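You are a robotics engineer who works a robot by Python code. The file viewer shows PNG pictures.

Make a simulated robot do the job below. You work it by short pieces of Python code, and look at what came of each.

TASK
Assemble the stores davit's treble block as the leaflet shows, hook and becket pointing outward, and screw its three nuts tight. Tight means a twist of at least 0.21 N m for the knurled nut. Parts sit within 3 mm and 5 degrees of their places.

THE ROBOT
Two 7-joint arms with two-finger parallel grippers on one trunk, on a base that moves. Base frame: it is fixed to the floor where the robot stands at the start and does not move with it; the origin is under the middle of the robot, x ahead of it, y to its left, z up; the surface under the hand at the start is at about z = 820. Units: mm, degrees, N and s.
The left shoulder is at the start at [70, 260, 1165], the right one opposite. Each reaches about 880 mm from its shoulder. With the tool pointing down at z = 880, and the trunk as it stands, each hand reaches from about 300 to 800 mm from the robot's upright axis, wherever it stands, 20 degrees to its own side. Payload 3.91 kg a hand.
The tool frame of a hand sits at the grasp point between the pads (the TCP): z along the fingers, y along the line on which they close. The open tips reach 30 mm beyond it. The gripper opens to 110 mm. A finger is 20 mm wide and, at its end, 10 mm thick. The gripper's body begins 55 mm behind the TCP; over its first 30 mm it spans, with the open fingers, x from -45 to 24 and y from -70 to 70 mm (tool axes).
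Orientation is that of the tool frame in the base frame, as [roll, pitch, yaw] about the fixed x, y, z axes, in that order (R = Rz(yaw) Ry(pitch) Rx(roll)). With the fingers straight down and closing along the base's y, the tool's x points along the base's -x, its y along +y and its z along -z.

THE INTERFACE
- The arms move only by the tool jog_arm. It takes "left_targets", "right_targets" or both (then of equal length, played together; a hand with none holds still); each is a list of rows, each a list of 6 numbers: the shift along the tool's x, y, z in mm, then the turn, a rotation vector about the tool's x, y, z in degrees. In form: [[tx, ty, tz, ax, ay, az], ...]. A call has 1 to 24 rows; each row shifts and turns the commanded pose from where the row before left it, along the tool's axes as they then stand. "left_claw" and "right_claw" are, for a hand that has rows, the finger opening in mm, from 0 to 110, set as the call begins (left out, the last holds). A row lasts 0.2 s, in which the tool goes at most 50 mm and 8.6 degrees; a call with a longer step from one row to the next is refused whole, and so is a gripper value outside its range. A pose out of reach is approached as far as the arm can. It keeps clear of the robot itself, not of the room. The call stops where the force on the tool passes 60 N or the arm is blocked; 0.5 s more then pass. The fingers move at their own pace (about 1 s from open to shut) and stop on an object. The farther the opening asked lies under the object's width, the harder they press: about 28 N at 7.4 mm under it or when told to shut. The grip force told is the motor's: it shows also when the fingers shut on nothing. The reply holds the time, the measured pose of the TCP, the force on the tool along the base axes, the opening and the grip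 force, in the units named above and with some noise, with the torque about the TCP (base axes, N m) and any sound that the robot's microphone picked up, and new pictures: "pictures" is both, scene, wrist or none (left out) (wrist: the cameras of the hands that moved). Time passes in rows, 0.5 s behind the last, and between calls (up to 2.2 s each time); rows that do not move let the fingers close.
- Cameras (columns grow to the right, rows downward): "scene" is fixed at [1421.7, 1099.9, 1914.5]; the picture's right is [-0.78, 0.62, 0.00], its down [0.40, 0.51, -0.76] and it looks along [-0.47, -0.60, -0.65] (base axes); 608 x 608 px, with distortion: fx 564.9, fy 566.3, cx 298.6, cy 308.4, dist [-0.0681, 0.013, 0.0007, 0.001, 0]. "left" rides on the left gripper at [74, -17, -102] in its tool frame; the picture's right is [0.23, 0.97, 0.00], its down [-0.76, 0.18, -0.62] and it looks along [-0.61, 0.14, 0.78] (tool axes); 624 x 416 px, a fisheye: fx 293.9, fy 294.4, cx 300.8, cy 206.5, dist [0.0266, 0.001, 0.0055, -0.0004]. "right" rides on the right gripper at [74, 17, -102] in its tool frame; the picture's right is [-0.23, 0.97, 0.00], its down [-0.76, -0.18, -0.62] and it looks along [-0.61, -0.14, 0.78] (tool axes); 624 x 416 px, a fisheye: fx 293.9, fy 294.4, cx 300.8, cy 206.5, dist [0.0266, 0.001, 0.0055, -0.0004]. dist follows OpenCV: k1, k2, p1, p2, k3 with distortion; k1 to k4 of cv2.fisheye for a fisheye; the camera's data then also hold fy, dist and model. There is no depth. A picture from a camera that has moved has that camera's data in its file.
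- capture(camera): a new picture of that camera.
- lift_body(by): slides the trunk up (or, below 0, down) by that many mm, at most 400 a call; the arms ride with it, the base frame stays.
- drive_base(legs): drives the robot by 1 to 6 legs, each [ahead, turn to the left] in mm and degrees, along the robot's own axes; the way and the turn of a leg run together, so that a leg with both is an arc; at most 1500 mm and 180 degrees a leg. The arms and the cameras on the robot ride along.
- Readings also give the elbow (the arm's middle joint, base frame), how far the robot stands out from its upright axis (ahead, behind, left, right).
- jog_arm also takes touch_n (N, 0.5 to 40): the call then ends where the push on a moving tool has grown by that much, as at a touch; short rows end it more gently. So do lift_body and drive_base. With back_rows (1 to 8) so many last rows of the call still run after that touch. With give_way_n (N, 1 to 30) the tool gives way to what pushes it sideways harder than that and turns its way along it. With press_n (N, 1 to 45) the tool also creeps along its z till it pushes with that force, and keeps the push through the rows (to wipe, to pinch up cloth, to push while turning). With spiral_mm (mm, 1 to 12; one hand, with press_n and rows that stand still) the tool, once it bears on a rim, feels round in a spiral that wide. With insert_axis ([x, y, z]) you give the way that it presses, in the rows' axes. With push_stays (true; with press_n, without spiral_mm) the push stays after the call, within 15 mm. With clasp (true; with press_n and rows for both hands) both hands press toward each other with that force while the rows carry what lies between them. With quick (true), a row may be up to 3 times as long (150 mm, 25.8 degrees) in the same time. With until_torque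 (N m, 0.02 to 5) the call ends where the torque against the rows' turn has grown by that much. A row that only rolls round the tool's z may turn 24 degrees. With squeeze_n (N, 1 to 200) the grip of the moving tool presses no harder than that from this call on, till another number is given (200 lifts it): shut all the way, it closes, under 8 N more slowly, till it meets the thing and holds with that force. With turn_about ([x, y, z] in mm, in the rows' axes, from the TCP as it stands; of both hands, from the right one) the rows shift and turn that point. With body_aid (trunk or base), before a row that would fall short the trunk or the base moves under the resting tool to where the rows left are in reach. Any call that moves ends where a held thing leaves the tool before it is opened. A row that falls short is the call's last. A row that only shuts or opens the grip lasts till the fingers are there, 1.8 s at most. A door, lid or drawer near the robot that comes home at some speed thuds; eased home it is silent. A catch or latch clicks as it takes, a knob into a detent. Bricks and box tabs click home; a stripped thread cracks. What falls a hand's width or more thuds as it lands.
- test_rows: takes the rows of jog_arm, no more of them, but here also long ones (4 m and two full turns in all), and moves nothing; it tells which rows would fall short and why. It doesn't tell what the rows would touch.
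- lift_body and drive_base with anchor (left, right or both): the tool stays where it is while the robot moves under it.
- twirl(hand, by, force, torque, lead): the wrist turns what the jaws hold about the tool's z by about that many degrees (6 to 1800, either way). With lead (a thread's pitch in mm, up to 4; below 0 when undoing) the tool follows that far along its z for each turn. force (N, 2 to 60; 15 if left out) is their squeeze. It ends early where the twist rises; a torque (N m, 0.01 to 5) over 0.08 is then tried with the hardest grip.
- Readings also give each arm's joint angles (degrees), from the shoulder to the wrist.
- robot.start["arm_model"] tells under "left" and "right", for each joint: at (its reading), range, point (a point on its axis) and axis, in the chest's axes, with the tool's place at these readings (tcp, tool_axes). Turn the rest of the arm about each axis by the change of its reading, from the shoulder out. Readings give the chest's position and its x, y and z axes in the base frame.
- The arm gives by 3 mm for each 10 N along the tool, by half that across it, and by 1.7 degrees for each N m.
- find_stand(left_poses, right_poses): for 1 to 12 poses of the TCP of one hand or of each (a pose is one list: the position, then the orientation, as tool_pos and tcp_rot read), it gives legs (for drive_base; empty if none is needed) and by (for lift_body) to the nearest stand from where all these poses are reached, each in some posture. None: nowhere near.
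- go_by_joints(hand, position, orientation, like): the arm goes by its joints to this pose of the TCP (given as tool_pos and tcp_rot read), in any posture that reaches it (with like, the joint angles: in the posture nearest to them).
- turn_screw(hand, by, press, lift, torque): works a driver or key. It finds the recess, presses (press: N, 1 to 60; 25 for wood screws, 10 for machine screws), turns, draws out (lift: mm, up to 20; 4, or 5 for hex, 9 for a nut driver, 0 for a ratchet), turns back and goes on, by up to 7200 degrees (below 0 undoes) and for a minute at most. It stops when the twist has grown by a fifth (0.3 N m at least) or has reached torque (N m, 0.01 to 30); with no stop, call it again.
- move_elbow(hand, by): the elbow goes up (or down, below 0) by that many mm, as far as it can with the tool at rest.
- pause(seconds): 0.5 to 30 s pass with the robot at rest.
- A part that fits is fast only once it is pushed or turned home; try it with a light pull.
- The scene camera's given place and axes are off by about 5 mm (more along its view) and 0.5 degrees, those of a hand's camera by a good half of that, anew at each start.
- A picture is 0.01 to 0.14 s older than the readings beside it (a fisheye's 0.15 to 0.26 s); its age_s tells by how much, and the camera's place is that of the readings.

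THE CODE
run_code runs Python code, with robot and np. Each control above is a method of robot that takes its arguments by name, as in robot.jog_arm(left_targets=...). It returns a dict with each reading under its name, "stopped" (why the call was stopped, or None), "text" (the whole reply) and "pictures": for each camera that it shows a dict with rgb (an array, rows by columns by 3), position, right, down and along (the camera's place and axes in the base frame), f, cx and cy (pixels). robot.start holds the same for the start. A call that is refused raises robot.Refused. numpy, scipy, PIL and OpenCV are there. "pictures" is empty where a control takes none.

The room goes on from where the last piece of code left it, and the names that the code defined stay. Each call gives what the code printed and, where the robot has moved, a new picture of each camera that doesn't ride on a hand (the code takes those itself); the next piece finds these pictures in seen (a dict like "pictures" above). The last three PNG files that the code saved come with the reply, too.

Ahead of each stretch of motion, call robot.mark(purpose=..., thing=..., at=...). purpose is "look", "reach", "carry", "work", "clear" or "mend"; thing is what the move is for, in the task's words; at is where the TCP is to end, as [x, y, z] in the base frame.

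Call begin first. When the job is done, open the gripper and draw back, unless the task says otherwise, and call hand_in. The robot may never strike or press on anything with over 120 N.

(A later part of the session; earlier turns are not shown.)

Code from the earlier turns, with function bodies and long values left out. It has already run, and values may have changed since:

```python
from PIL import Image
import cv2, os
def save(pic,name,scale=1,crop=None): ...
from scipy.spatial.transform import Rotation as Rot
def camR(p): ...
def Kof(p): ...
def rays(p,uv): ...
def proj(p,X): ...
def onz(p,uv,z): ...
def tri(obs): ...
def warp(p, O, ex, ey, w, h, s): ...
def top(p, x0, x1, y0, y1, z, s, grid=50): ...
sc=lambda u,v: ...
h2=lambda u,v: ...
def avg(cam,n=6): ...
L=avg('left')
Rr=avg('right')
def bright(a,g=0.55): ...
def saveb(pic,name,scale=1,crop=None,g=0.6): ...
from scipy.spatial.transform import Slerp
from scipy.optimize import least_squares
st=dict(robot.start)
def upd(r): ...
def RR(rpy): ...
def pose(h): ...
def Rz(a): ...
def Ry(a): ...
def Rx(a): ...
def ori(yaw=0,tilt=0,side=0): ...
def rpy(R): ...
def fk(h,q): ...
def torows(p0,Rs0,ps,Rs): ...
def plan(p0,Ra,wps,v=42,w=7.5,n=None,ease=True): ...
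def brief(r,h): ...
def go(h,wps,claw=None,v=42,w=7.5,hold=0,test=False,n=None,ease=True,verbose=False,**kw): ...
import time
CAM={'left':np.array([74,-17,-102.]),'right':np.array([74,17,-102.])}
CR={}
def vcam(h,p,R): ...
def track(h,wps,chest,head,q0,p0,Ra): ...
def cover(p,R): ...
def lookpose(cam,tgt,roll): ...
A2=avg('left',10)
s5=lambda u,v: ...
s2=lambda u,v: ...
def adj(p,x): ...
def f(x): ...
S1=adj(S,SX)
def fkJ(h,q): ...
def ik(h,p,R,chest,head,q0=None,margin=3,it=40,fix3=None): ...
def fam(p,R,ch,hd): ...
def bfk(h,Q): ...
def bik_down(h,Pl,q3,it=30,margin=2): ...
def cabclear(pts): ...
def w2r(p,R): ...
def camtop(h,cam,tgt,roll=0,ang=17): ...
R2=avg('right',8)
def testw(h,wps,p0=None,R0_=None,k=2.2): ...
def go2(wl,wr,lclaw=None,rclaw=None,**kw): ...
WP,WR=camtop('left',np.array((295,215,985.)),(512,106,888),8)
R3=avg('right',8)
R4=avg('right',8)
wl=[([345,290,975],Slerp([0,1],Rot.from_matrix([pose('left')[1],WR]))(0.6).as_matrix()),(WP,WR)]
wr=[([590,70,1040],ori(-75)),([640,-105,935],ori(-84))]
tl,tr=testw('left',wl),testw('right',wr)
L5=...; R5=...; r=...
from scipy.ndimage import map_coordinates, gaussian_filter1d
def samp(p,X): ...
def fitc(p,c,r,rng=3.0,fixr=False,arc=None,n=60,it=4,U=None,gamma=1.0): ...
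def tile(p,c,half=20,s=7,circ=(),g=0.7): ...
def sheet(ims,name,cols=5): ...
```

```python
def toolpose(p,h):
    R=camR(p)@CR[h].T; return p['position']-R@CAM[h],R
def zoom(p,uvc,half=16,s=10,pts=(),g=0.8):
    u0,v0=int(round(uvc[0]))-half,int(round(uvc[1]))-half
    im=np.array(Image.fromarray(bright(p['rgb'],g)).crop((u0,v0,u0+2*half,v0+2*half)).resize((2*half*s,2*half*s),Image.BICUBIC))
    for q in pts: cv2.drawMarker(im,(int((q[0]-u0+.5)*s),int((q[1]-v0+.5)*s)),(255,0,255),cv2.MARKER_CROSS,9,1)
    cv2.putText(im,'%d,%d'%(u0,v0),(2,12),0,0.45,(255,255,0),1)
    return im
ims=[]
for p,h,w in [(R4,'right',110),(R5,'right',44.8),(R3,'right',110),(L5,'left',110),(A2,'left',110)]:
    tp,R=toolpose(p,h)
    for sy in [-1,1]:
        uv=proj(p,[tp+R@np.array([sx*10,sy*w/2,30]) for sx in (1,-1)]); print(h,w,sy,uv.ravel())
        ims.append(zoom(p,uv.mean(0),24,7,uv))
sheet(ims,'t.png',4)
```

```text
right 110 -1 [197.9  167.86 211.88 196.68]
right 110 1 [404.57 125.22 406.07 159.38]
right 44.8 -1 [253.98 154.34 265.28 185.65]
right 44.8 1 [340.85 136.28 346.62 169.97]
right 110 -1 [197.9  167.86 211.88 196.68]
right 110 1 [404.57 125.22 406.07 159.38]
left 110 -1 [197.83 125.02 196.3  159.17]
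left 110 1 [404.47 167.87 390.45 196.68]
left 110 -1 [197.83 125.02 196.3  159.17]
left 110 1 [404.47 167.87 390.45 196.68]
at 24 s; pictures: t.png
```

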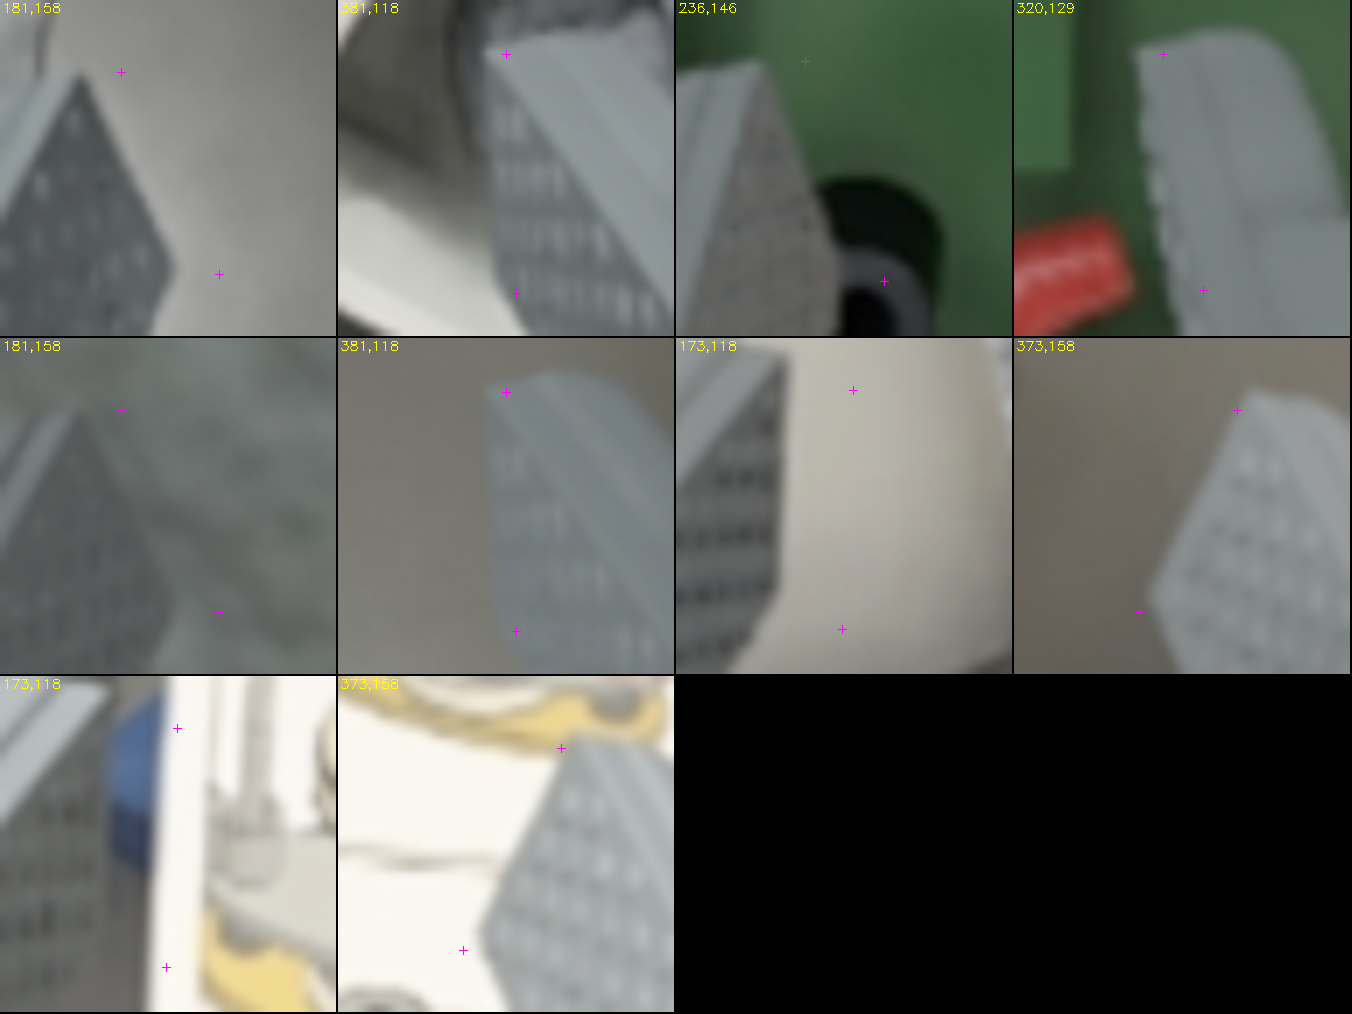

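```python
PICS={'Rr':(Rr,'right'),'R2':(R2,'right'),'R3':(R3,'right'),'R4':(R4,'right'),'R5':(R5,'right'),'L':(L,'left'),'L5':(L5,'left'),'S':(S1,'scene')}
FE={'W1':((610,-50,826),12,['Rr','R2','R4','R5','S','L5']),'W2':((685,-27,826),12,['Rr','R2','R4','S','L']),'W3':((637,-357,826),12,['Rr','R2','R3','S']),
'Sh1':((767,-53,843),34.5,['R2','R4','R5','S','L5']),'Sh2':((845,-287,843),34.5,['R2','R3','S']),'Sh3':((958,-297,843),34.5,['R2','S']),
'N1':((619,31,835),14.5,['R2','R4','L']),'N2':((764,21,835),14.5,['R2','R4']),'N3':((808,-378,835),14.5,['R2','R3','S']),
'c1':((630,-281,832),5.5,['Rr','R2','R3','S']),'c2':((690,-289,832),7,['Rr','R2','R3','S']),'c3':((749,-298,832),5.5,['Rr','R2','R3','S']),
'p1':((825,-194,828),5.5,['R2','R3','R5','S']),'p2':((884,-183,828),7,['R2','R5','S']),'p3':((943,-173,828),5.5,['R2','R5','S']),
'q1':((856,-66,834),5.5,['R2','R5','S']),'q2':((915,-53,834),7,['R2','S']),
'hk':((712,-177,843),5.5,['Rr','R2','R3','R5','S']),'bk':((765,-190,843),14.5,['R2','R3','R5'])}
OB=[];ims=[]
for n,(c,r,pl) in FE.items():
    for k in pl:
        p=PICS[k][0]
        c0=np.array(c,float)
        if k=='R5': c0=c0+[-1,6,0]
        cc,rr,e=fitc(p,c0,r,rng=min(7,r*0.8),fixr=True,it=4)
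        cc,rr,e=fitc(p,cc,r,rng=2.5,it=2)
        OB.append((n,k,proj(p,cc)[0]))
        half=max(18,r*1.3); im=tile(p,c,half,66/half,[(cc,rr)]); cv2.putText(im,'%d %s %s'%(len(OB)-1,n,k),(2,12),0,0.42,(255,255,0),1); cv2.putText(im,'%.1f'%rr,(2,126),0,0.42,(255,255,0),1); ims.append(im)
sheet(ims,'t.png',10)
```

```text
at 24 s; pictures: t.png
```

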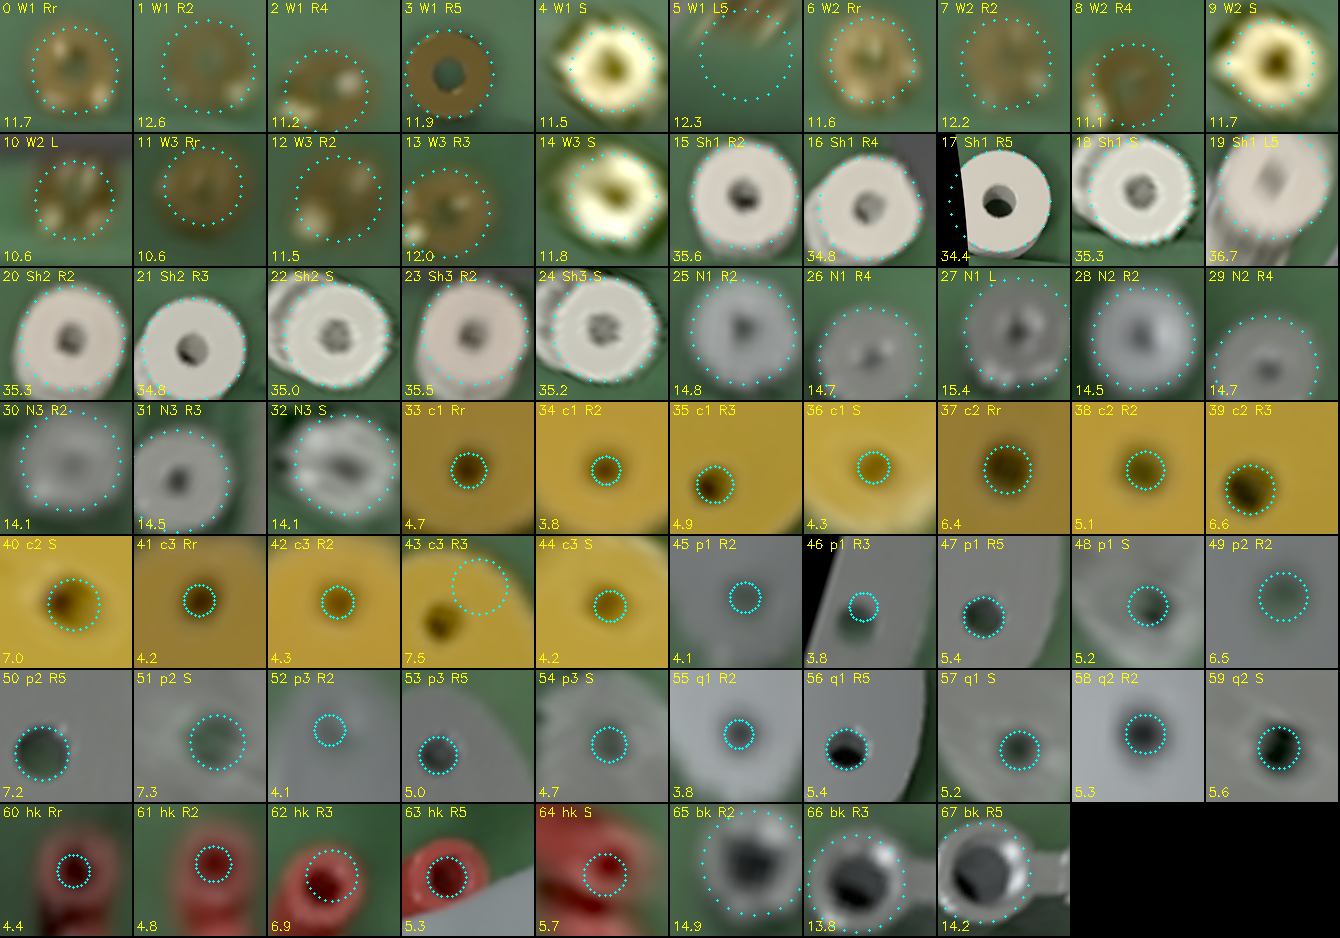

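```python
OBS=[o for i,o in enumerate(OB) if i not in (5,19,43,46,62,64)]
z7=lambda u,v:np.array([200+(u+.5)/7-.5,60+(v+.5)/7-.5])
OBS+=[('tL','L5',z7(150,358)),('tC','L5',z7(626,200)),('tR','L5',z7(1014,90)),('bL','L5',z7(333,1025)),('bC','L5',z7(718,832)),('bR','L5',z7(1043,674)),
('tL','R4',h2(597,231)),('tC','R4',h2(585,305)),('tR','R4',h2(573,368)),
('tR','L',h2(418,392)),('tC','L',h2(515,403)),('tL','L',h2(617,415)),('tC','Rr',h2(951,287)),('tL','Rr',h2(1016,271)),
('bR','L',h2(447,320)),('bC','L',h2(530,328)),('bL','L',h2(613,339)),('bC','Rr',h2(905,241)),('bL','Rr',h2(964,229)),
('tR','S',sc(938,274)),('tC','S',sc(997,311)),('tL','S',sc(1058,345)),('bR','S',sc(936,368)),('bC','S',sc(993,402)),('bL','S',sc(1051,438))]
FING=[('right',110,1,-1,(192.1,167.6)),('right',110,-1,-1,(205.8,195.8)),('right',110,1,1,(401.4,124.4)),('right',110,-1,1,(403.1,157.9)),
('right',44.8,1,-1,(247.6,154.1)),('right',44.8,-1,-1,(259.1,183.4)),('right',44.8,1,1,(336.6,135.2)),
('left',110,1,-1,(188.8,119.5)),('left',110,-1,-1,(187.4,154.6)),('left',110,1,1,(406.1,164.6)),('left',110,-1,1,(391.5,194.4))]
PT={n:np.array(v[0],float) for n,v in FE.items()}
PT.update(tL=np.array([507,167,915.]),tC=np.array([512,106,915.]),tR=np.array([517,46,915.]),bL=np.array([507,167,828.]),bC=np.array([512,106,828.]),bR=np.array([517,46,828.]))
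def rv(x): return cv2.Rodrigues(np.radians(np.array(x,float)))[0]
HE={'left':np.zeros(6),'right':np.zeros(6)}
def camfrom(tp,R,h,he=None,base=None):
    he=HE[h] if he is None else he
    q=dict(base if base is not None else {k:v for k,v in L.items() if k!='rgb'}); q['position']=tp+R@(CAM[h]+he[3:]); q['right'],q['down'],q['along']=(R@rv(he[:3])@CR[h]).T
    q['tp']=tp; q['R']=R; return q
def cal(p,h,he=None,d=None):
    tp,R=toolpose(p,h)
    if d is not None: tp=tp+d[3:]; R=rv(d[:3])@R
    return camfrom(tp,R,h,he,p)
def BA():
    pn=list(PT); kn=list(PICS)
    def unpack(x):
        he={'left':x[:6],'right':x[6:12]}; fg=x[12:15]; D=x[15:15+6*len(kn)].reshape(-1,6); X=x[15+6*len(kn):].reshape(-1,3)
        return he,fg,dict(zip(kn,D)),dict(zip(pn,X))
    def f(x,show=False):
        he,fg,D,X=unpack(x); res=[]
        for k,(p,h) in PICS.items():
            c=adj(p,D[k]) if h=='scene' else cal(p,h,he[h],D[k])
            o=[a for a in OBS if a[1]==k]
            e=proj(c,[X[a[0]] for a in o])-np.array([a[2] for a in o]); res+=list(e.ravel()/0.35)
            if show: print(k,D[k],'rms',np.sqrt((e**2).mean()).round(2),[(a[0],b.round(1)) for a,b in zip(o,e) if np.abs(b).max()>0.9])
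            res+=list(np.r_[D[k][:3]/.5,D[k][3:]/6] if h=='scene' else np.r_[D[k][:3]/.1,D[k][3:]/.7])
        for h,w,sx,sy,uv in FING:
            c=camfrom(np.zeros(3),np.eye(3),h,he[h]); e=proj(c,[sx*(10+fg[0]),sy*(w/2+fg[1]),30+fg[2]])[0]-uv; res+=list(e/0.5)
            if show: print(h,w,e.round(1),end='; ')
        for h in he: res+=list(np.r_[he[h][:3]/.35,he[h][3:]/3])
        res+=list(fg/np.array([.5,.4,.4]))
        for a in 'LCR':
            res+=list((X['t'+a]-X['b'+a])[:2]/0.3); res.append((X['t'+a][2]-X['tC'][2])/0.5); res.append((X['b'+a][2]-X['bC'][2])/0.3)
        res+=list((X['tL']+X['tR']-2*X['tC'])/0.3)
        return np.array(res)
    x0=np.r_[HE['left'],HE['right'],np.zeros(3),np.zeros(6*len(kn)),np.array([PT[n] for n in pn]).ravel()]
    s=least_squares(f,x0,loss='soft_l1',f_scale=2,max_nfev=25); f(s.x,True)
    he,fg,D,X=unpack(s.x); sd=np.sqrt(np.diag(np.linalg.inv(s.jac.T@s.jac)))
    print('\n',he,fg,sd[:15]); return he,fg,D,X
t0=time.time(); he,fg,DD,X=BA(); HE.update(he); PT.update(X); print(time.time()-t0)
for n in PT: print(n,PT[n])
```

```text
Rr [ 0.    0.03 -0.06 -0.39  0.08  0.33] rms 0.28 []
R2 [-0.03  0.03  0.03  0.22 -0.1  -0.26] rms 0.16 []
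R3 [ 0.02 -0.02 -0.    0.15  0.02 -0.01] rms 0.14 []
R4 [-0.04 -0.02  0.11  0.25 -0.46  0.62] rms 0.44 [('tR', array([-0. ,  1.5]))]
R5 [-0.02 -0.03 -0.01 -0.52 -0.64  0.26] rms 0.09 []
L [ 0.01  0.02  0.06 -0.32  0.53  0.05] rms 0.31 []
L5 [ 0.05  0.    0.02  0.65  0.62 -1.09] rms 0.23 []
S [ 0.16  0.16  0.05 -1.89 -2.81 -4.81] rms 0.16 []
right 110 [-0.2 -0.4]; right 110 [-0.1 -0.3]; right 110 [-0.2 -0.1]; right 110 [-0.3 -0. ]; right 44.8 [ 0.4 -0.4]; right 44.8 [0.1 1. ]; right 44.8 [0.2 0.1]; left 110 [-0.2  0. ]; left 110 [ 0.1 -0.2]; left 110 [-0.1  0.3]; left 110 [ 0.2 -0.2]; 
 {'left': array([-0.17,  0.05, -0.19, -4.93,  2.36,  4.73]), 'right': array([-0.24,  0.16, -0.36, -1.99,  1.28,  0.28])} [-0.3   0.35 -0.32] [0.15 0.15 0.11 0.47 0.48 0.71 0.08 0.09 0.1  0.45 0.29 0.69 0.1  0.21 0.41]
6.146737813949585
W1 [609.63 -46.94 824.6 ]
W2 [685.26 -22.02 825.52]
W3 [ 638.89 -350.95  826.42]
Sh1 [770.55 -51.48 839.99]
Sh2 [ 843.17 -283.78  839.96]
Sh3 [ 959.64 -292.72  840.36]
N1 [616.61  34.12 837.81]
N2 [759.83  25.87 835.85]
N3 [ 809.81 -371.06  835.25]
c1 [ 630.43 -276.12  830.6 ]
c2 [ 689.69 -284.05  830.99]
c3 [ 748.53 -291.36  831.83]
p1 [ 823.82 -189.16  828.16]
p2 [ 882.74 -177.36  828.1 ]
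p3 [ 940.4  -164.63  829.1 ]
q1 [852.83 -59.93 836.34]
q2 [911.7  -47.17 834.97]
hk [ 713.36 -173.91  840.98]
bk [ 769.92 -188.25  837.86]
tL [506.69 170.45 915.83]
tC [512.24 111.07 915.59]
tR [517.71  51.71 915.44]
bL [506.77 170.51 827.92]
bC [512.16 111.11 827.89]
bR [517.84  51.59 827.91]
at 24 s; pictures: none, as the robot has not moved
```

```python
def look(h,n=5):
    p=avg(h,n); return cal(p,h)
def intool(c,X): return (np.array(X)-c['tp'])@c['R']
c=look('right'); print(c['tp'],rpy(c['R']),pose('right')[0],st['right_tcp_rot'])
cl=look('left'); print(cl['tp'],pose('left')[0])
r=robot.capture(camera='right'); print(r.keys(),r['text'])
ims=[]
for c0,rr in [((638,-102,841),10),((638,-102,841),5.3)]:
    cc,r_,e=fitc(c,c0,rr,rng=2.5,gamma=0.5); print(cc,r_,e); ims.append(tile(c,c0,20,10,[(cc,r_)],0.5))
cc,r_,e=fitc(c,(598,-168,841),10,rng=3,gamma=0.5,arc=(-70,20)); print(cc,r_); ims.append(tile(c,(598,-166,841),20,10,[(cc,r_)],0.5))
sheet(ims,'t.png')
print('rib',tri([(c,h2(647,305)),(cal(R2,'right'),proj(R2,[655,-148,827])[0])]))
```

```text
[ 638.16 -104.8   938.19] [-179.7023190699161, 0.1519041880891749, 96.02313975922235] [ 638.  -105.1  938.7] [-179.7, 0.2, 96.2]
[389.46 171.98 911.05] [390.8 173.  910.4]
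dict_keys(['stopped', 'text', 'taken', 'pictures']) taken
[ 638.28 -100.39  841.  ] 8.032976540739394 0.46072396949315736
[ 640.44 -102.78  841.  ] 5.000437742358397 0.18072723662376336
[ 581.68 -156.91  841.  ] 25.27914052283697
rib (array([ 653.28, -142.14,  831.13]), [1.14, 1.14])
at 24 s; pictures: t.png
```

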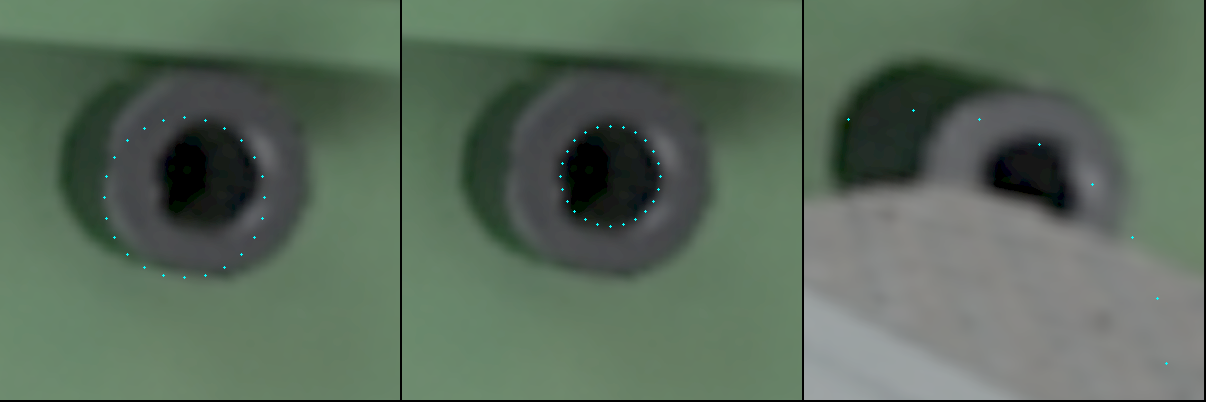

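```python
def fuse(h,c=None):
    # mean of the reading and the camera's pose reading
    if c is None: c=cal(robot.capture(camera=h)['pictures'][h],h)
    p,R=pose(h); st[h+'_tool_pos']=((p+c['tp'])/2).tolist(); st[h+'_tcp_rot']=rpy(Rot.from_matrix([R,c['R']]).mean().as_matrix())
    return pose(h)
YA=-84.7
fuse('right',c)
robot.mark(purpose='reach',thing='first spacer',at=[640.4,-102.8,865])
r=go('right',[([640.4,-102.8,885],ori(YA)),([640.4,-102.8,866.5],ori(YA))],claw=36,v=22)
c=look('right'); print(c['tp'])
cc,r_,e=fitc(c,(640.4,-102.8,841),5,rng=2.5,gamma=0.5); print(cc,r_,intool(c,cc))
cl=look('left')
sheet([tile(c,cc,30,10,[(cc,r_)],0.5),zoom(cl,proj(cl,cc)[0],30,10)],'t.png')
```

```text
right t 25.6 pos [643.3, -105.0, 866.3] rot [179.8, -0.3, 95.1] F [0.3, -0.7, -0.1] M [0.0, -0.01, -0.02] w 36.5 g 0.1 q [61.0, 69.0, -121.2, 114.9, -36.3, -30.9, -104.5] STOP: None
[ 643.73 -103.82  867.21]
[ 641.25 -105.73  841.  ] 5.2808376358318 [-1.8  -2.74 26.19]
at 26 s; pictures: scene, t.png
```

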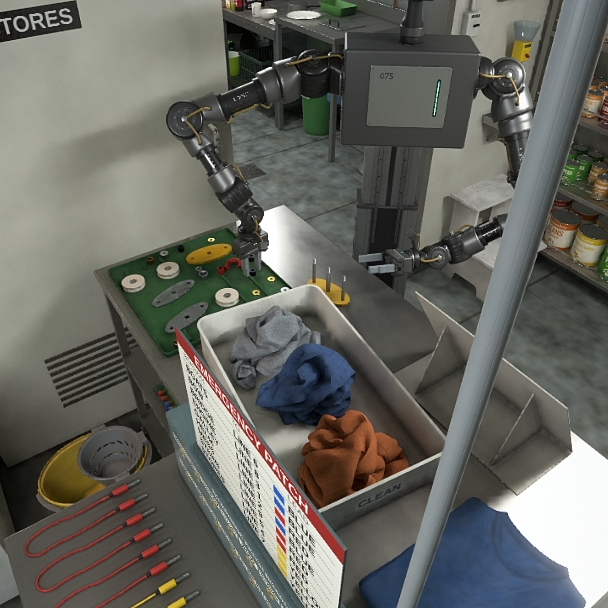

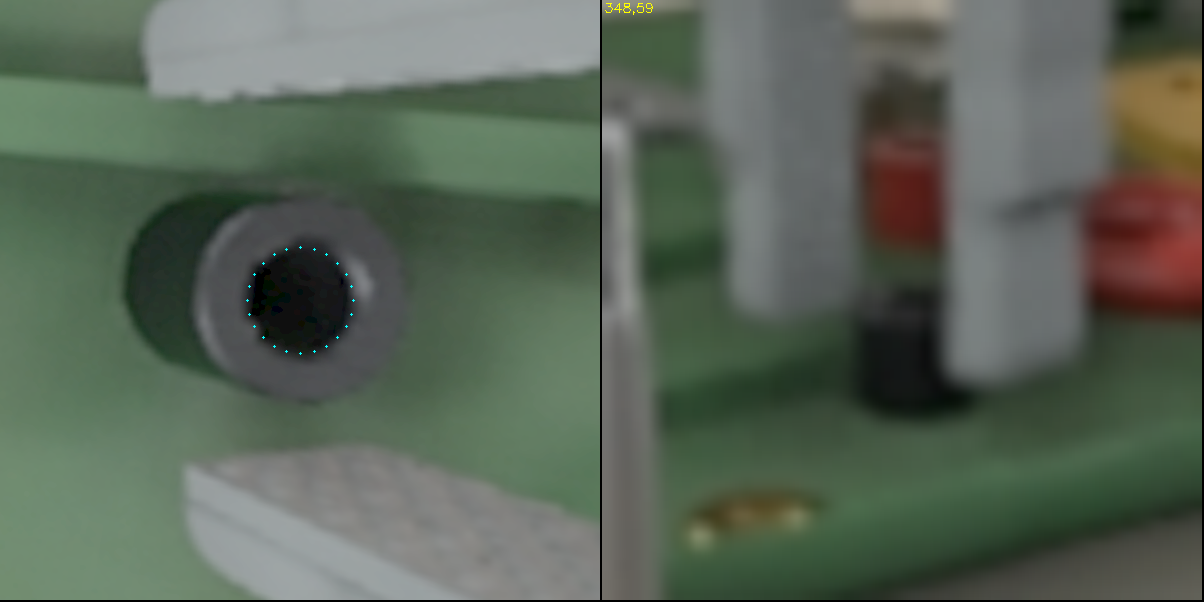

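```python
c2=look('right'); print(c2['tp'],rpy(c2['R']),c2['age_s'])
cc,r_,e=fitc(c2,(641,-105,841),5,rng=2.5,gamma=0.5); print(cc,r_,intool(c2,cc),proj(c2,cc))
cc1,r_,e=fitc(c,(641,-105,841),5,rng=2.5,gamma=0.5); print(proj(c,cc1))
c5=cal(R5,'right'); cc5,r_,e=fitc(c5,(640,-103,841),5,rng=2.5,gamma=0.5); print(c5['tp'],cc5)
for z in [838,841,844]:
    print(z,onz(c2,proj(c2,cc),z),onz(c5,proj(c5,cc5),z))
for n,rr in [('W1',11.5),('Sh1',34.5),('bk',14.5),('p1',5.3),('p2',7)]:
    a,r_,e=fitc(c2,PT[n]+[0,-2,0],rr,rng=4); print(n,a-PT[n],r_,e)
q=np.array(st['right_joint angles']); e,Re,pts,J=fkJ('right',q); B=np.array(st['chest axes']).T; print(B@e+st['chest position'],rpy(B@Re))
print(robot.capture(camera='right')['taken'].keys() if isinstance(r.get('taken'),dict) else robot.capture(camera='right')['taken'])
save(c2,'r.png',2)
```

```text
[ 643.73 -103.82  867.21] [179.78116445341, -0.2548147704610894, 95.05218272408212] 0.157
[ 641.25 -105.71  841.  ] 5.2408482267156264 [-1.78 -2.73 26.19] [[291.43 168.25]]
[[291.42 168.29]]
[ 638.16 -104.8   938.19] [ 640.46 -102.89  841.  ]
838 [[ 640.93 -107.46  838.  ]] [[ 640.33 -103.97  838.  ]]
841 [[ 641.25 -105.71  841.  ]] [[ 640.46 -102.89  841.  ]]
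844 [[ 641.58 -103.96  844.  ]] [[ 640.59 -101.8   844.  ]]
W1 [ 0.83 -1.43  0.  ] 12.06635575599626 0.11301145316261033
Sh1 [ 3.39 -1.55  0.  ] 35.54402076447299 0.16141401676292783
bk [0.93 2.25 0.  ] 13.8098935835973 0.6855145299845966
p1 [ 3.75 -3.32  0.  ] 5.290015861340141 0.24643074235742388
p2 [ 4.46 -3.44  0.  ] 7.383102827175692 0.29876830352013495
[ 643.8  -102.62  865.69] [179.78242870151288, -0.31420281370812825, 95.10070785399795]
at 26 s; pictures: r.png
```

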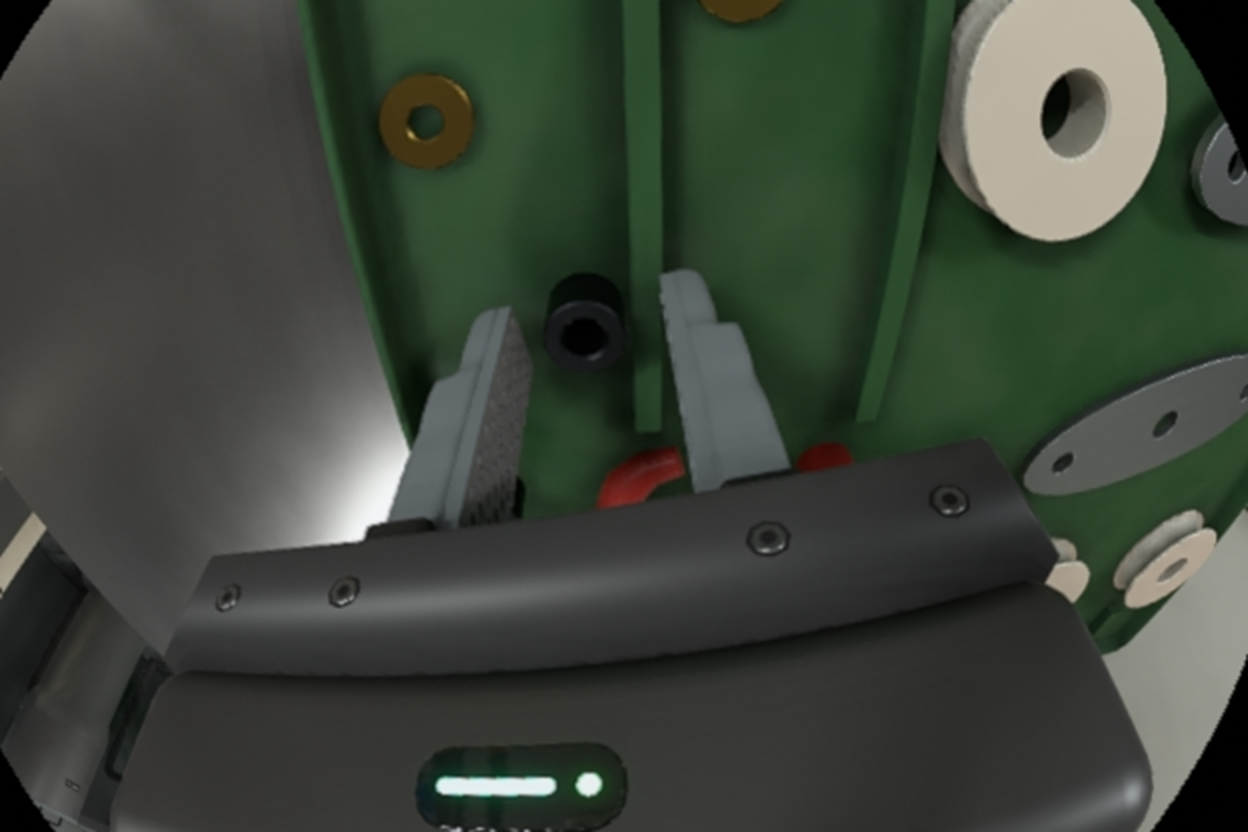

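```python
R6=avg('right',5); PICS['R6']=(R6,'right'); c6=cal(R6,'right')
for n,rr in [('W1',11.5),('Sh1',34.5),('p1',5.3),('p2',7)]:
    a,r_,e=fitc(c6,PT[n]+[2,-2,0],rr,rng=4); OBS.append((n,'R6',proj(c6,a)[0]))
OBS+=[('K1','R6',proj(c6,cc)[0]),('K1','R5',proj(c5,cc5)[0])]; PT['K1']=np.array([640.5,-103,841.])
# rib end corners
def showpts(items,half=10,s=14,name='t.png',cols=5):
    sheet([zoom(p,uv,half,s,[uv]) for p,uv in items],name,cols)
he,fg,DD,X=BA()
for n in ['W1','Sh1','K1','p1','p2','c2','tC','bC']: print(n,X[n])
```

```text
Rr [-0.02  0.03 -0.06 -0.4  -0.07  0.4 ] rms 0.28 []
R2 [-0.06  0.04  0.02  0.17 -0.2  -0.27] rms 0.16 []
R3 [ 0.02 -0.06  0.    0.34  0.03  0.1 ] rms 0.16 []
R4 [-0.05 -0.04  0.11  0.35 -0.44  0.67] rms 0.43 [('tR', array([-0. ,  1.4]))]
R5 [-0.02 -0.06 -0.01 -0.13 -0.98  0.75] rms 0.11 []
L [ 0.    0.01  0.06 -0.21  0.44  0.19] rms 0.32 []
L5 [ 0.04 -0.01  0.01  0.76  0.42 -0.89] rms 0.23 []
S [ 0.12  0.1   0.01 -2.06 -3.08 -4.71] rms 0.16 []
R6 [-0.    0.04  0.01 -0.9   0.76 -1.11] rms 0.06 []
right 110 [-0.1 -0.3]; right 110 [-0.1 -0.3]; right 110 [-0.1 -0.1]; right 110 [-0.3  0. ]; right 44.8 [ 0.4 -0.4]; right 44.8 [0.1 1.1]; right 44.8 [0.3 0.1]; left 110 [-0.2  0. ]; left 110 [ 0.1 -0.2]; left 110 [-0.1  0.3]; left 110 [ 0.2 -0.2]; 
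 {'left': array([-0.14,  0.01, -0.18, -4.81,  2.45,  4.82]), 'right': array([-0.25,  0.09, -0.35, -1.79,  1.27,  0.44])} [-0.29  0.36 -0.22] [0.15 0.15 0.11 0.47 0.48 0.69 0.08 0.09 0.09 0.44 0.28 0.67 0.1  0.21 0.39]
W1 [610.07 -47.37 825.05]
Sh1 [770.8  -51.83 841.  ]
K1 [ 640.45 -104.19  841.06]
p1 [ 824.13 -189.39  829.06]
p2 [ 882.9  -177.75  829.03]
c2 [ 689.88 -284.27  831.77]
tC [512.59 110.81 915.73]
bC [512.53 110.85 827.97]
at 26 s; pictures: none, as the robot has not moved
```

```python
HE.update(he); PT.update(X)
def jog(h,rows,claw=None,verbose=False,**kw):
    a={h+'_targets':[list(map(float,r))+[0.]*(6-len(r)) for r in rows]}
    if claw is not None: a[h+'_claw']=claw
    r=upd(robot.jog_arm(**a,**kw)); brief(r,h)
    if verbose: print(r['text'])
    return r
Z=[0]*6
jog('right',[[-1.1,-2.4,1.8]])
jog('right',[Z],claw=0,squeeze_n=20)
c=look('right')
cc,r_,e=fitc(c,c['tp']+c['R']@[0,0,23.5],5,rng=2.5,gamma=0.5); print(cc,r_,intool(c,cc))
cl=look('left')
sheet([tile(c,cc,30,10,[(cc,r_)],0.5),zoom(cl,proj(cl,cc)[0],30,10)],'t.png')
```

```text
right t 26.2 pos [640.4, -104.6, 863.5] rot [179.9, -0.2, 95.1] F [-0.1, -0.3, 0.4] M [0.0, 0.01, 0.0] w 36.5 g 0.1 q [60.4, 68.7, -121.3, 114.9, -35.8, -31.4, -104.5] STOP: None
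right t 28.0 pos [640.8, -104.6, 863.1] rot [179.9, -0.3, 95.2] F [1.0, -0.3, 0.0] M [-0.01, 0.0, -0.01] w 19.8 g 16.6 q [60.4, 68.7, -121.3, 114.8, -35.7, -31.2, -104.6] STOP: None
[ 639.09 -104.74  839.68] 5.48784406074598 [-1.65 -0.62 23.49]
at 28 s; pictures: scene, t.png
```

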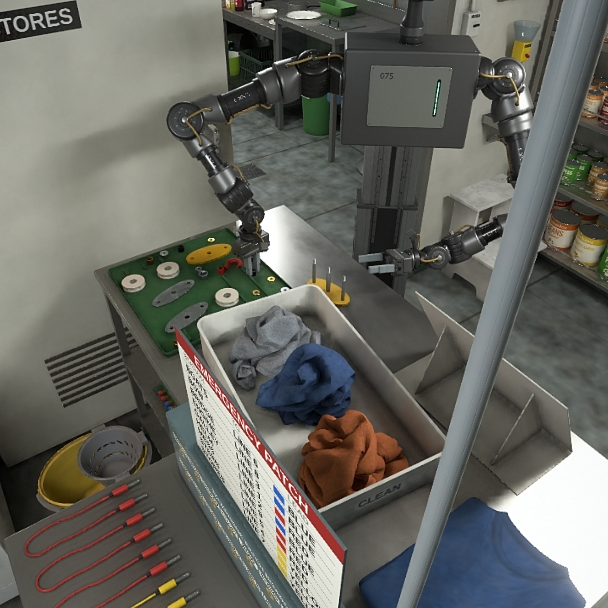

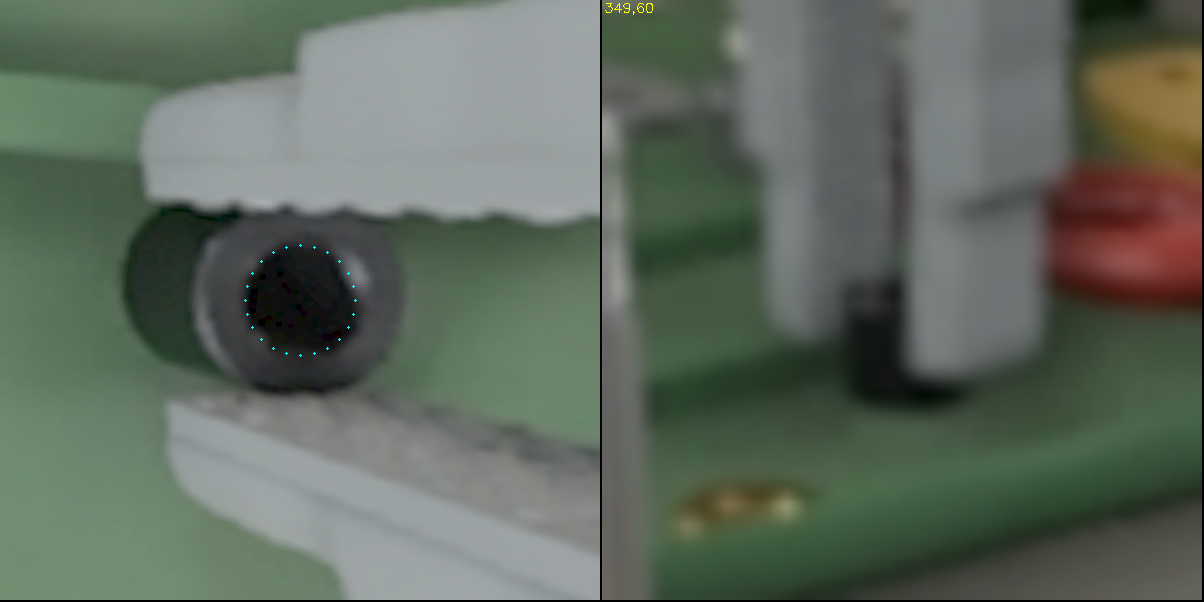

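```python
def over(pt,off,zb,gap=6,yaw=None):
    R=ori(YA if yaw is None else yaw); return np.array(pt)-R@np.array([off[0],off[1],zb+gap]),R
def carry(h,p,R,via=None,up=45,claw=None,test=True,**kw):
    p0,Ra=pose(h); wps=[(p0+[0,0,up],Ra)]
    if via is not None:
        d=np.r_[0,np.cumsum(np.linalg.norm(np.diff([wps[0][0]]+list(via)+[p],axis=0),axis=1))]
        Rm=Slerp([0,d[-1]],Rot.from_matrix([Ra,R]))(d[1:-1]).as_matrix(); wps+=list(zip(via,Rm))
    wps.append((p,R))
    t=testw(h,wps)
    if 'every row' not in t:
        print(t)
        if test: return None
    r=go(h,wps,claw=claw,hold=1,**kw); print('elbow',r[h+'_elbow'],'chest',r['chest position']); return r
fuse('right',c)
p,R=over(PT['tR'],(-0.9,0),40.2)
robot.mark(purpose='carry',thing='spacer onto the right stud',at=[517.7,51.5,871])
r=carry('right',p,R,via=[[585,0,962]])
print(p)
def both(X,name='t.png',hr=60,sr=6,hl=45,sl=8):
    global c,cl
    c=look('right'); cl=look('left')
    sheet([zoom(c,proj(c,X)[0],hr,sr),zoom(cl,proj(cl,X)[0],hl,sl)],name)
both(PT['tR'])
```

```text
right t 30.3 pos [518.9, 50.8, 958.9] rot [179.8, 0.1, 95.1] F [-0.6, -0.2, -1.0] M [-0.01, 0.02, 0.0] w 19.8 g 16.4 q [76.1, 32.8, -120.6, 135.2, -70.1, -35.0, -38.2] STOP: None
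elbow [732.8, -13.5, 1294.8] chest [147.3, -0.1, 1393.0]
[517.98  52.34 961.78]
at 30 s; pictures: scene, t.png
```

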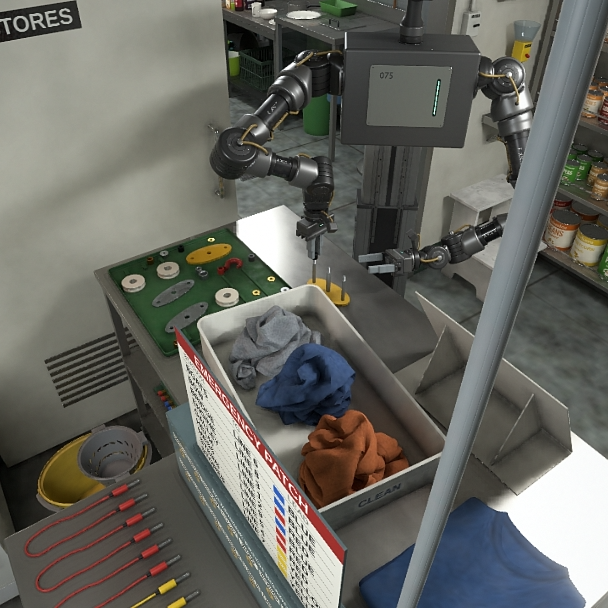

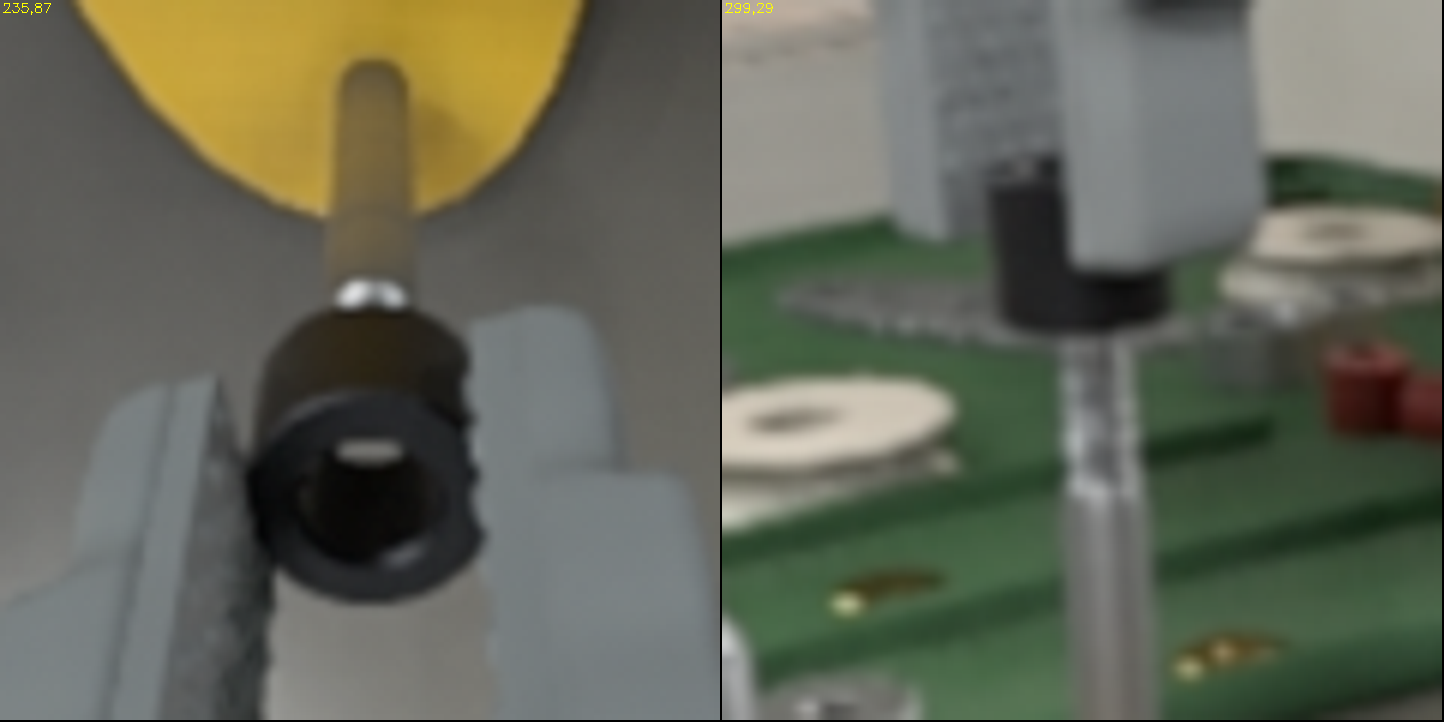

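```python
def lat(c,X):
    d=(c['position']-X)*[1,1,0]; D=np.linalg.norm(d); d/=D
    return np.array([-d[1],d[0],0]),D      # picture right when looking at X
def side(c,X,half=25,up=35,dn=45,s=9,marks=(),g=0.7):
    e,D=lat(c,X); im=np.ascontiguousarray(bright(warp(c,np.array(X)-half*e+[0,0,up],e,[0,0,-1],2*half,up+dn,s),g))
    for k in range(-int(half),int(half)+1):
        i=int((half+k)*s); cv2.line(im,(i,0),(i,10 if k%5==0 else 4),(255,255,0),1)
        if k%10==0: cv2.putText(im,str(k),(i-8,22),0,0.4,(255,255,0),1)
    for z in range(int(X[2]-dn)+1,int(X[2]+up)):
        j=int((X[2]+up-z)*s); cv2.line(im,(0,j),(10 if z%5==0 else 4,j),(255,255,0),1)
        if z%10==0: cv2.putText(im,str(z),(12,j+4),0,0.4,(255,255,0),1)
    for m,hw,z0,z1 in marks:
        for a in (m-hw,m,m+hw):
            for z in np.linspace(z0,z1,4): cv2.circle(im,(int(round((half+a)*s)),int((X[2]+up-z)*s)),1,(255,0,255) if a==m else (0,255,255),-1)
    return im
def edges(c,X,z0,z1,hw,rng=4,dw=0.8,m0=0,g=0.6):
    e,D=lat(c,X); t=np.arange(-hw-rng-4,hw+rng+4,0.05)+m0; zz=np.linspace(z0,z1,12)
    Pq=np.array([X[0],X[1],0])+t[None,:,None]*e+zz[:,None,None]*np.array([0,0,1.])
    I=255*(samp(c,Pq)/255)**g; G=np.linalg.norm(gaussian_filter1d(I,5,axis=1,order=1),axis=2).mean(0)
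    ms=np.arange(-rng,rng,0.05)+m0; ws=np.arange(hw-dw,hw+dw+.01,0.05)
    sc_=np.sqrt(np.interp(ms[:,None]-ws,t,G))+np.sqrt(np.interp(ms[:,None]+ws,t,G))
    i,j=np.unravel_index(sc_.argmax(),sc_.shape); return (round(ms[i],2),round(ws[j],2),z0,z1)
X0=PT['tR']
mr=[edges(c,X0,850,890,4.6),edges(c,X0,918,930,10.4)]
ml=[edges(cl,X0,860,895,4.6),edges(cl,X0,903,913,4),edges(cl,X0,920,924,10.2)]
print(mr,ml,lat(c,X0),lat(cl,X0))
sheet([side(c,X0,up=50,dn=50,marks=mr),side(cl,X0,up=50,dn=50,marks=ml)],'t.png')
cc,r_,e=fitc(c,c['tp']+c['R']@[-.9,0,22.2],10.2,rng=2,gamma=0.5); print(cc,r_,intool(c,cc)); print(c['tp'],rpy(c['R']))
```

```text
[(np.float64(-0.4), np.float64(4.65), 850, 890), (np.float64(2.35), np.float64(11.15), 918, 930)] [(np.float64(1.45), np.float64(5.35), 860, 895), (np.float64(1.55), np.float64(4.3), 903, 913), (np.float64(0.65), np.float64(9.4), 920, 924)] (array([-0.99,  0.15,  0.  ]), np.float64(73.4745346658033)) (array([-0.59, -0.81,  0.  ]), np.float64(269.44783431961935))
[518.15  48.95 936.84] 9.780284859143759 [-1.38 -0.17 22.2 ]
[518.08  50.37 959.04] [179.7043281198203, 0.09663510541679653, 95.02110373257993]
at 30 s; pictures: t.png
```

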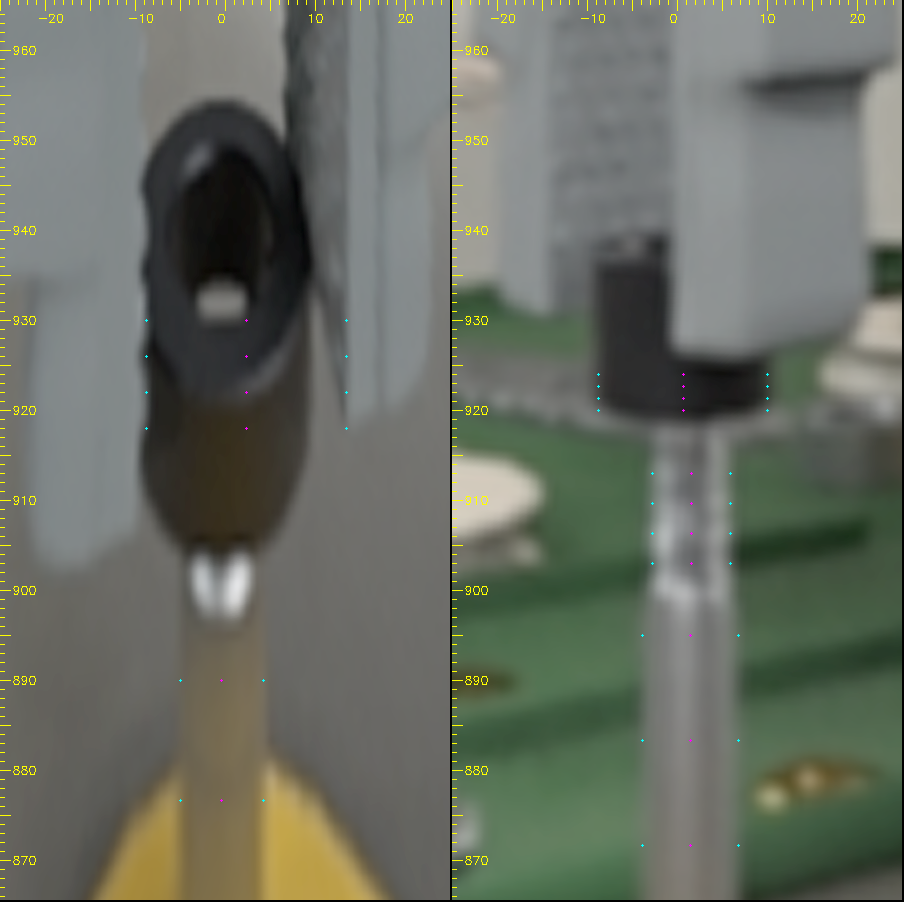

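```python
a,r_,e=fitc(c,PT['bR'],4.6,rng=2.5,arc=(20,160),fixr=True); print('bR',a,r_)
b,r2,e=fitc(c,PT['tC'],3.8,rng=3,fixr=True); print('tC',b,r2)
b2,r3,e=fitc(c,PT['bC'],6.3,rng=2.5,arc=(0,150),fixr=True); print('bC',b2)
sheet([tile(c,PT['bR'],15,12,[(a,r_)]),tile(c,PT['tC'],15,12,[(b,r2)]),tile(c,PT['bC'],15,12,[(b2,r3)])],'t.png')
save(c,'r.png',2)
print(cl['tp'],rpy(cl['R']),st['left_tool_pos'],st['left_tcp_rot'],toolpose(L5,'left')[0])
for n,hw in [('tL',4.6),('tC',6.3),('tR',4.6)]: print(n,edges(cl,PT[n],860,895,hw),edges(cal(L5,'left'),PT[n],860,895,hw))
```

```text
bR [518.1   48.91 827.99] 4.6
tC [511.91 108.7  915.73] 3.8
bC [512.6  108.66 827.97]
[390.2  171.92 911.13] [-90.70838743037062, -69.89923473823808, -119.04712207028312] [390.5, 172.2, 910.2] [-90.7, -69.8, -118.9] [389.46 171.98 911.05]
tL (np.float64(1.4), np.float64(5.0), 860, 895) (np.float64(0.5), np.float64(4.9), 860, 895)
tC (np.float64(1.25), np.float64(7.1), 860, 895) (np.float64(0.55), np.float64(7.1), 860, 895)
tR (np.float64(1.45), np.float64(5.35), 860, 895) (np.float64(0.7), np.float64(5.35), 860, 895)
at 30 s; pictures: t.png, r.png
```

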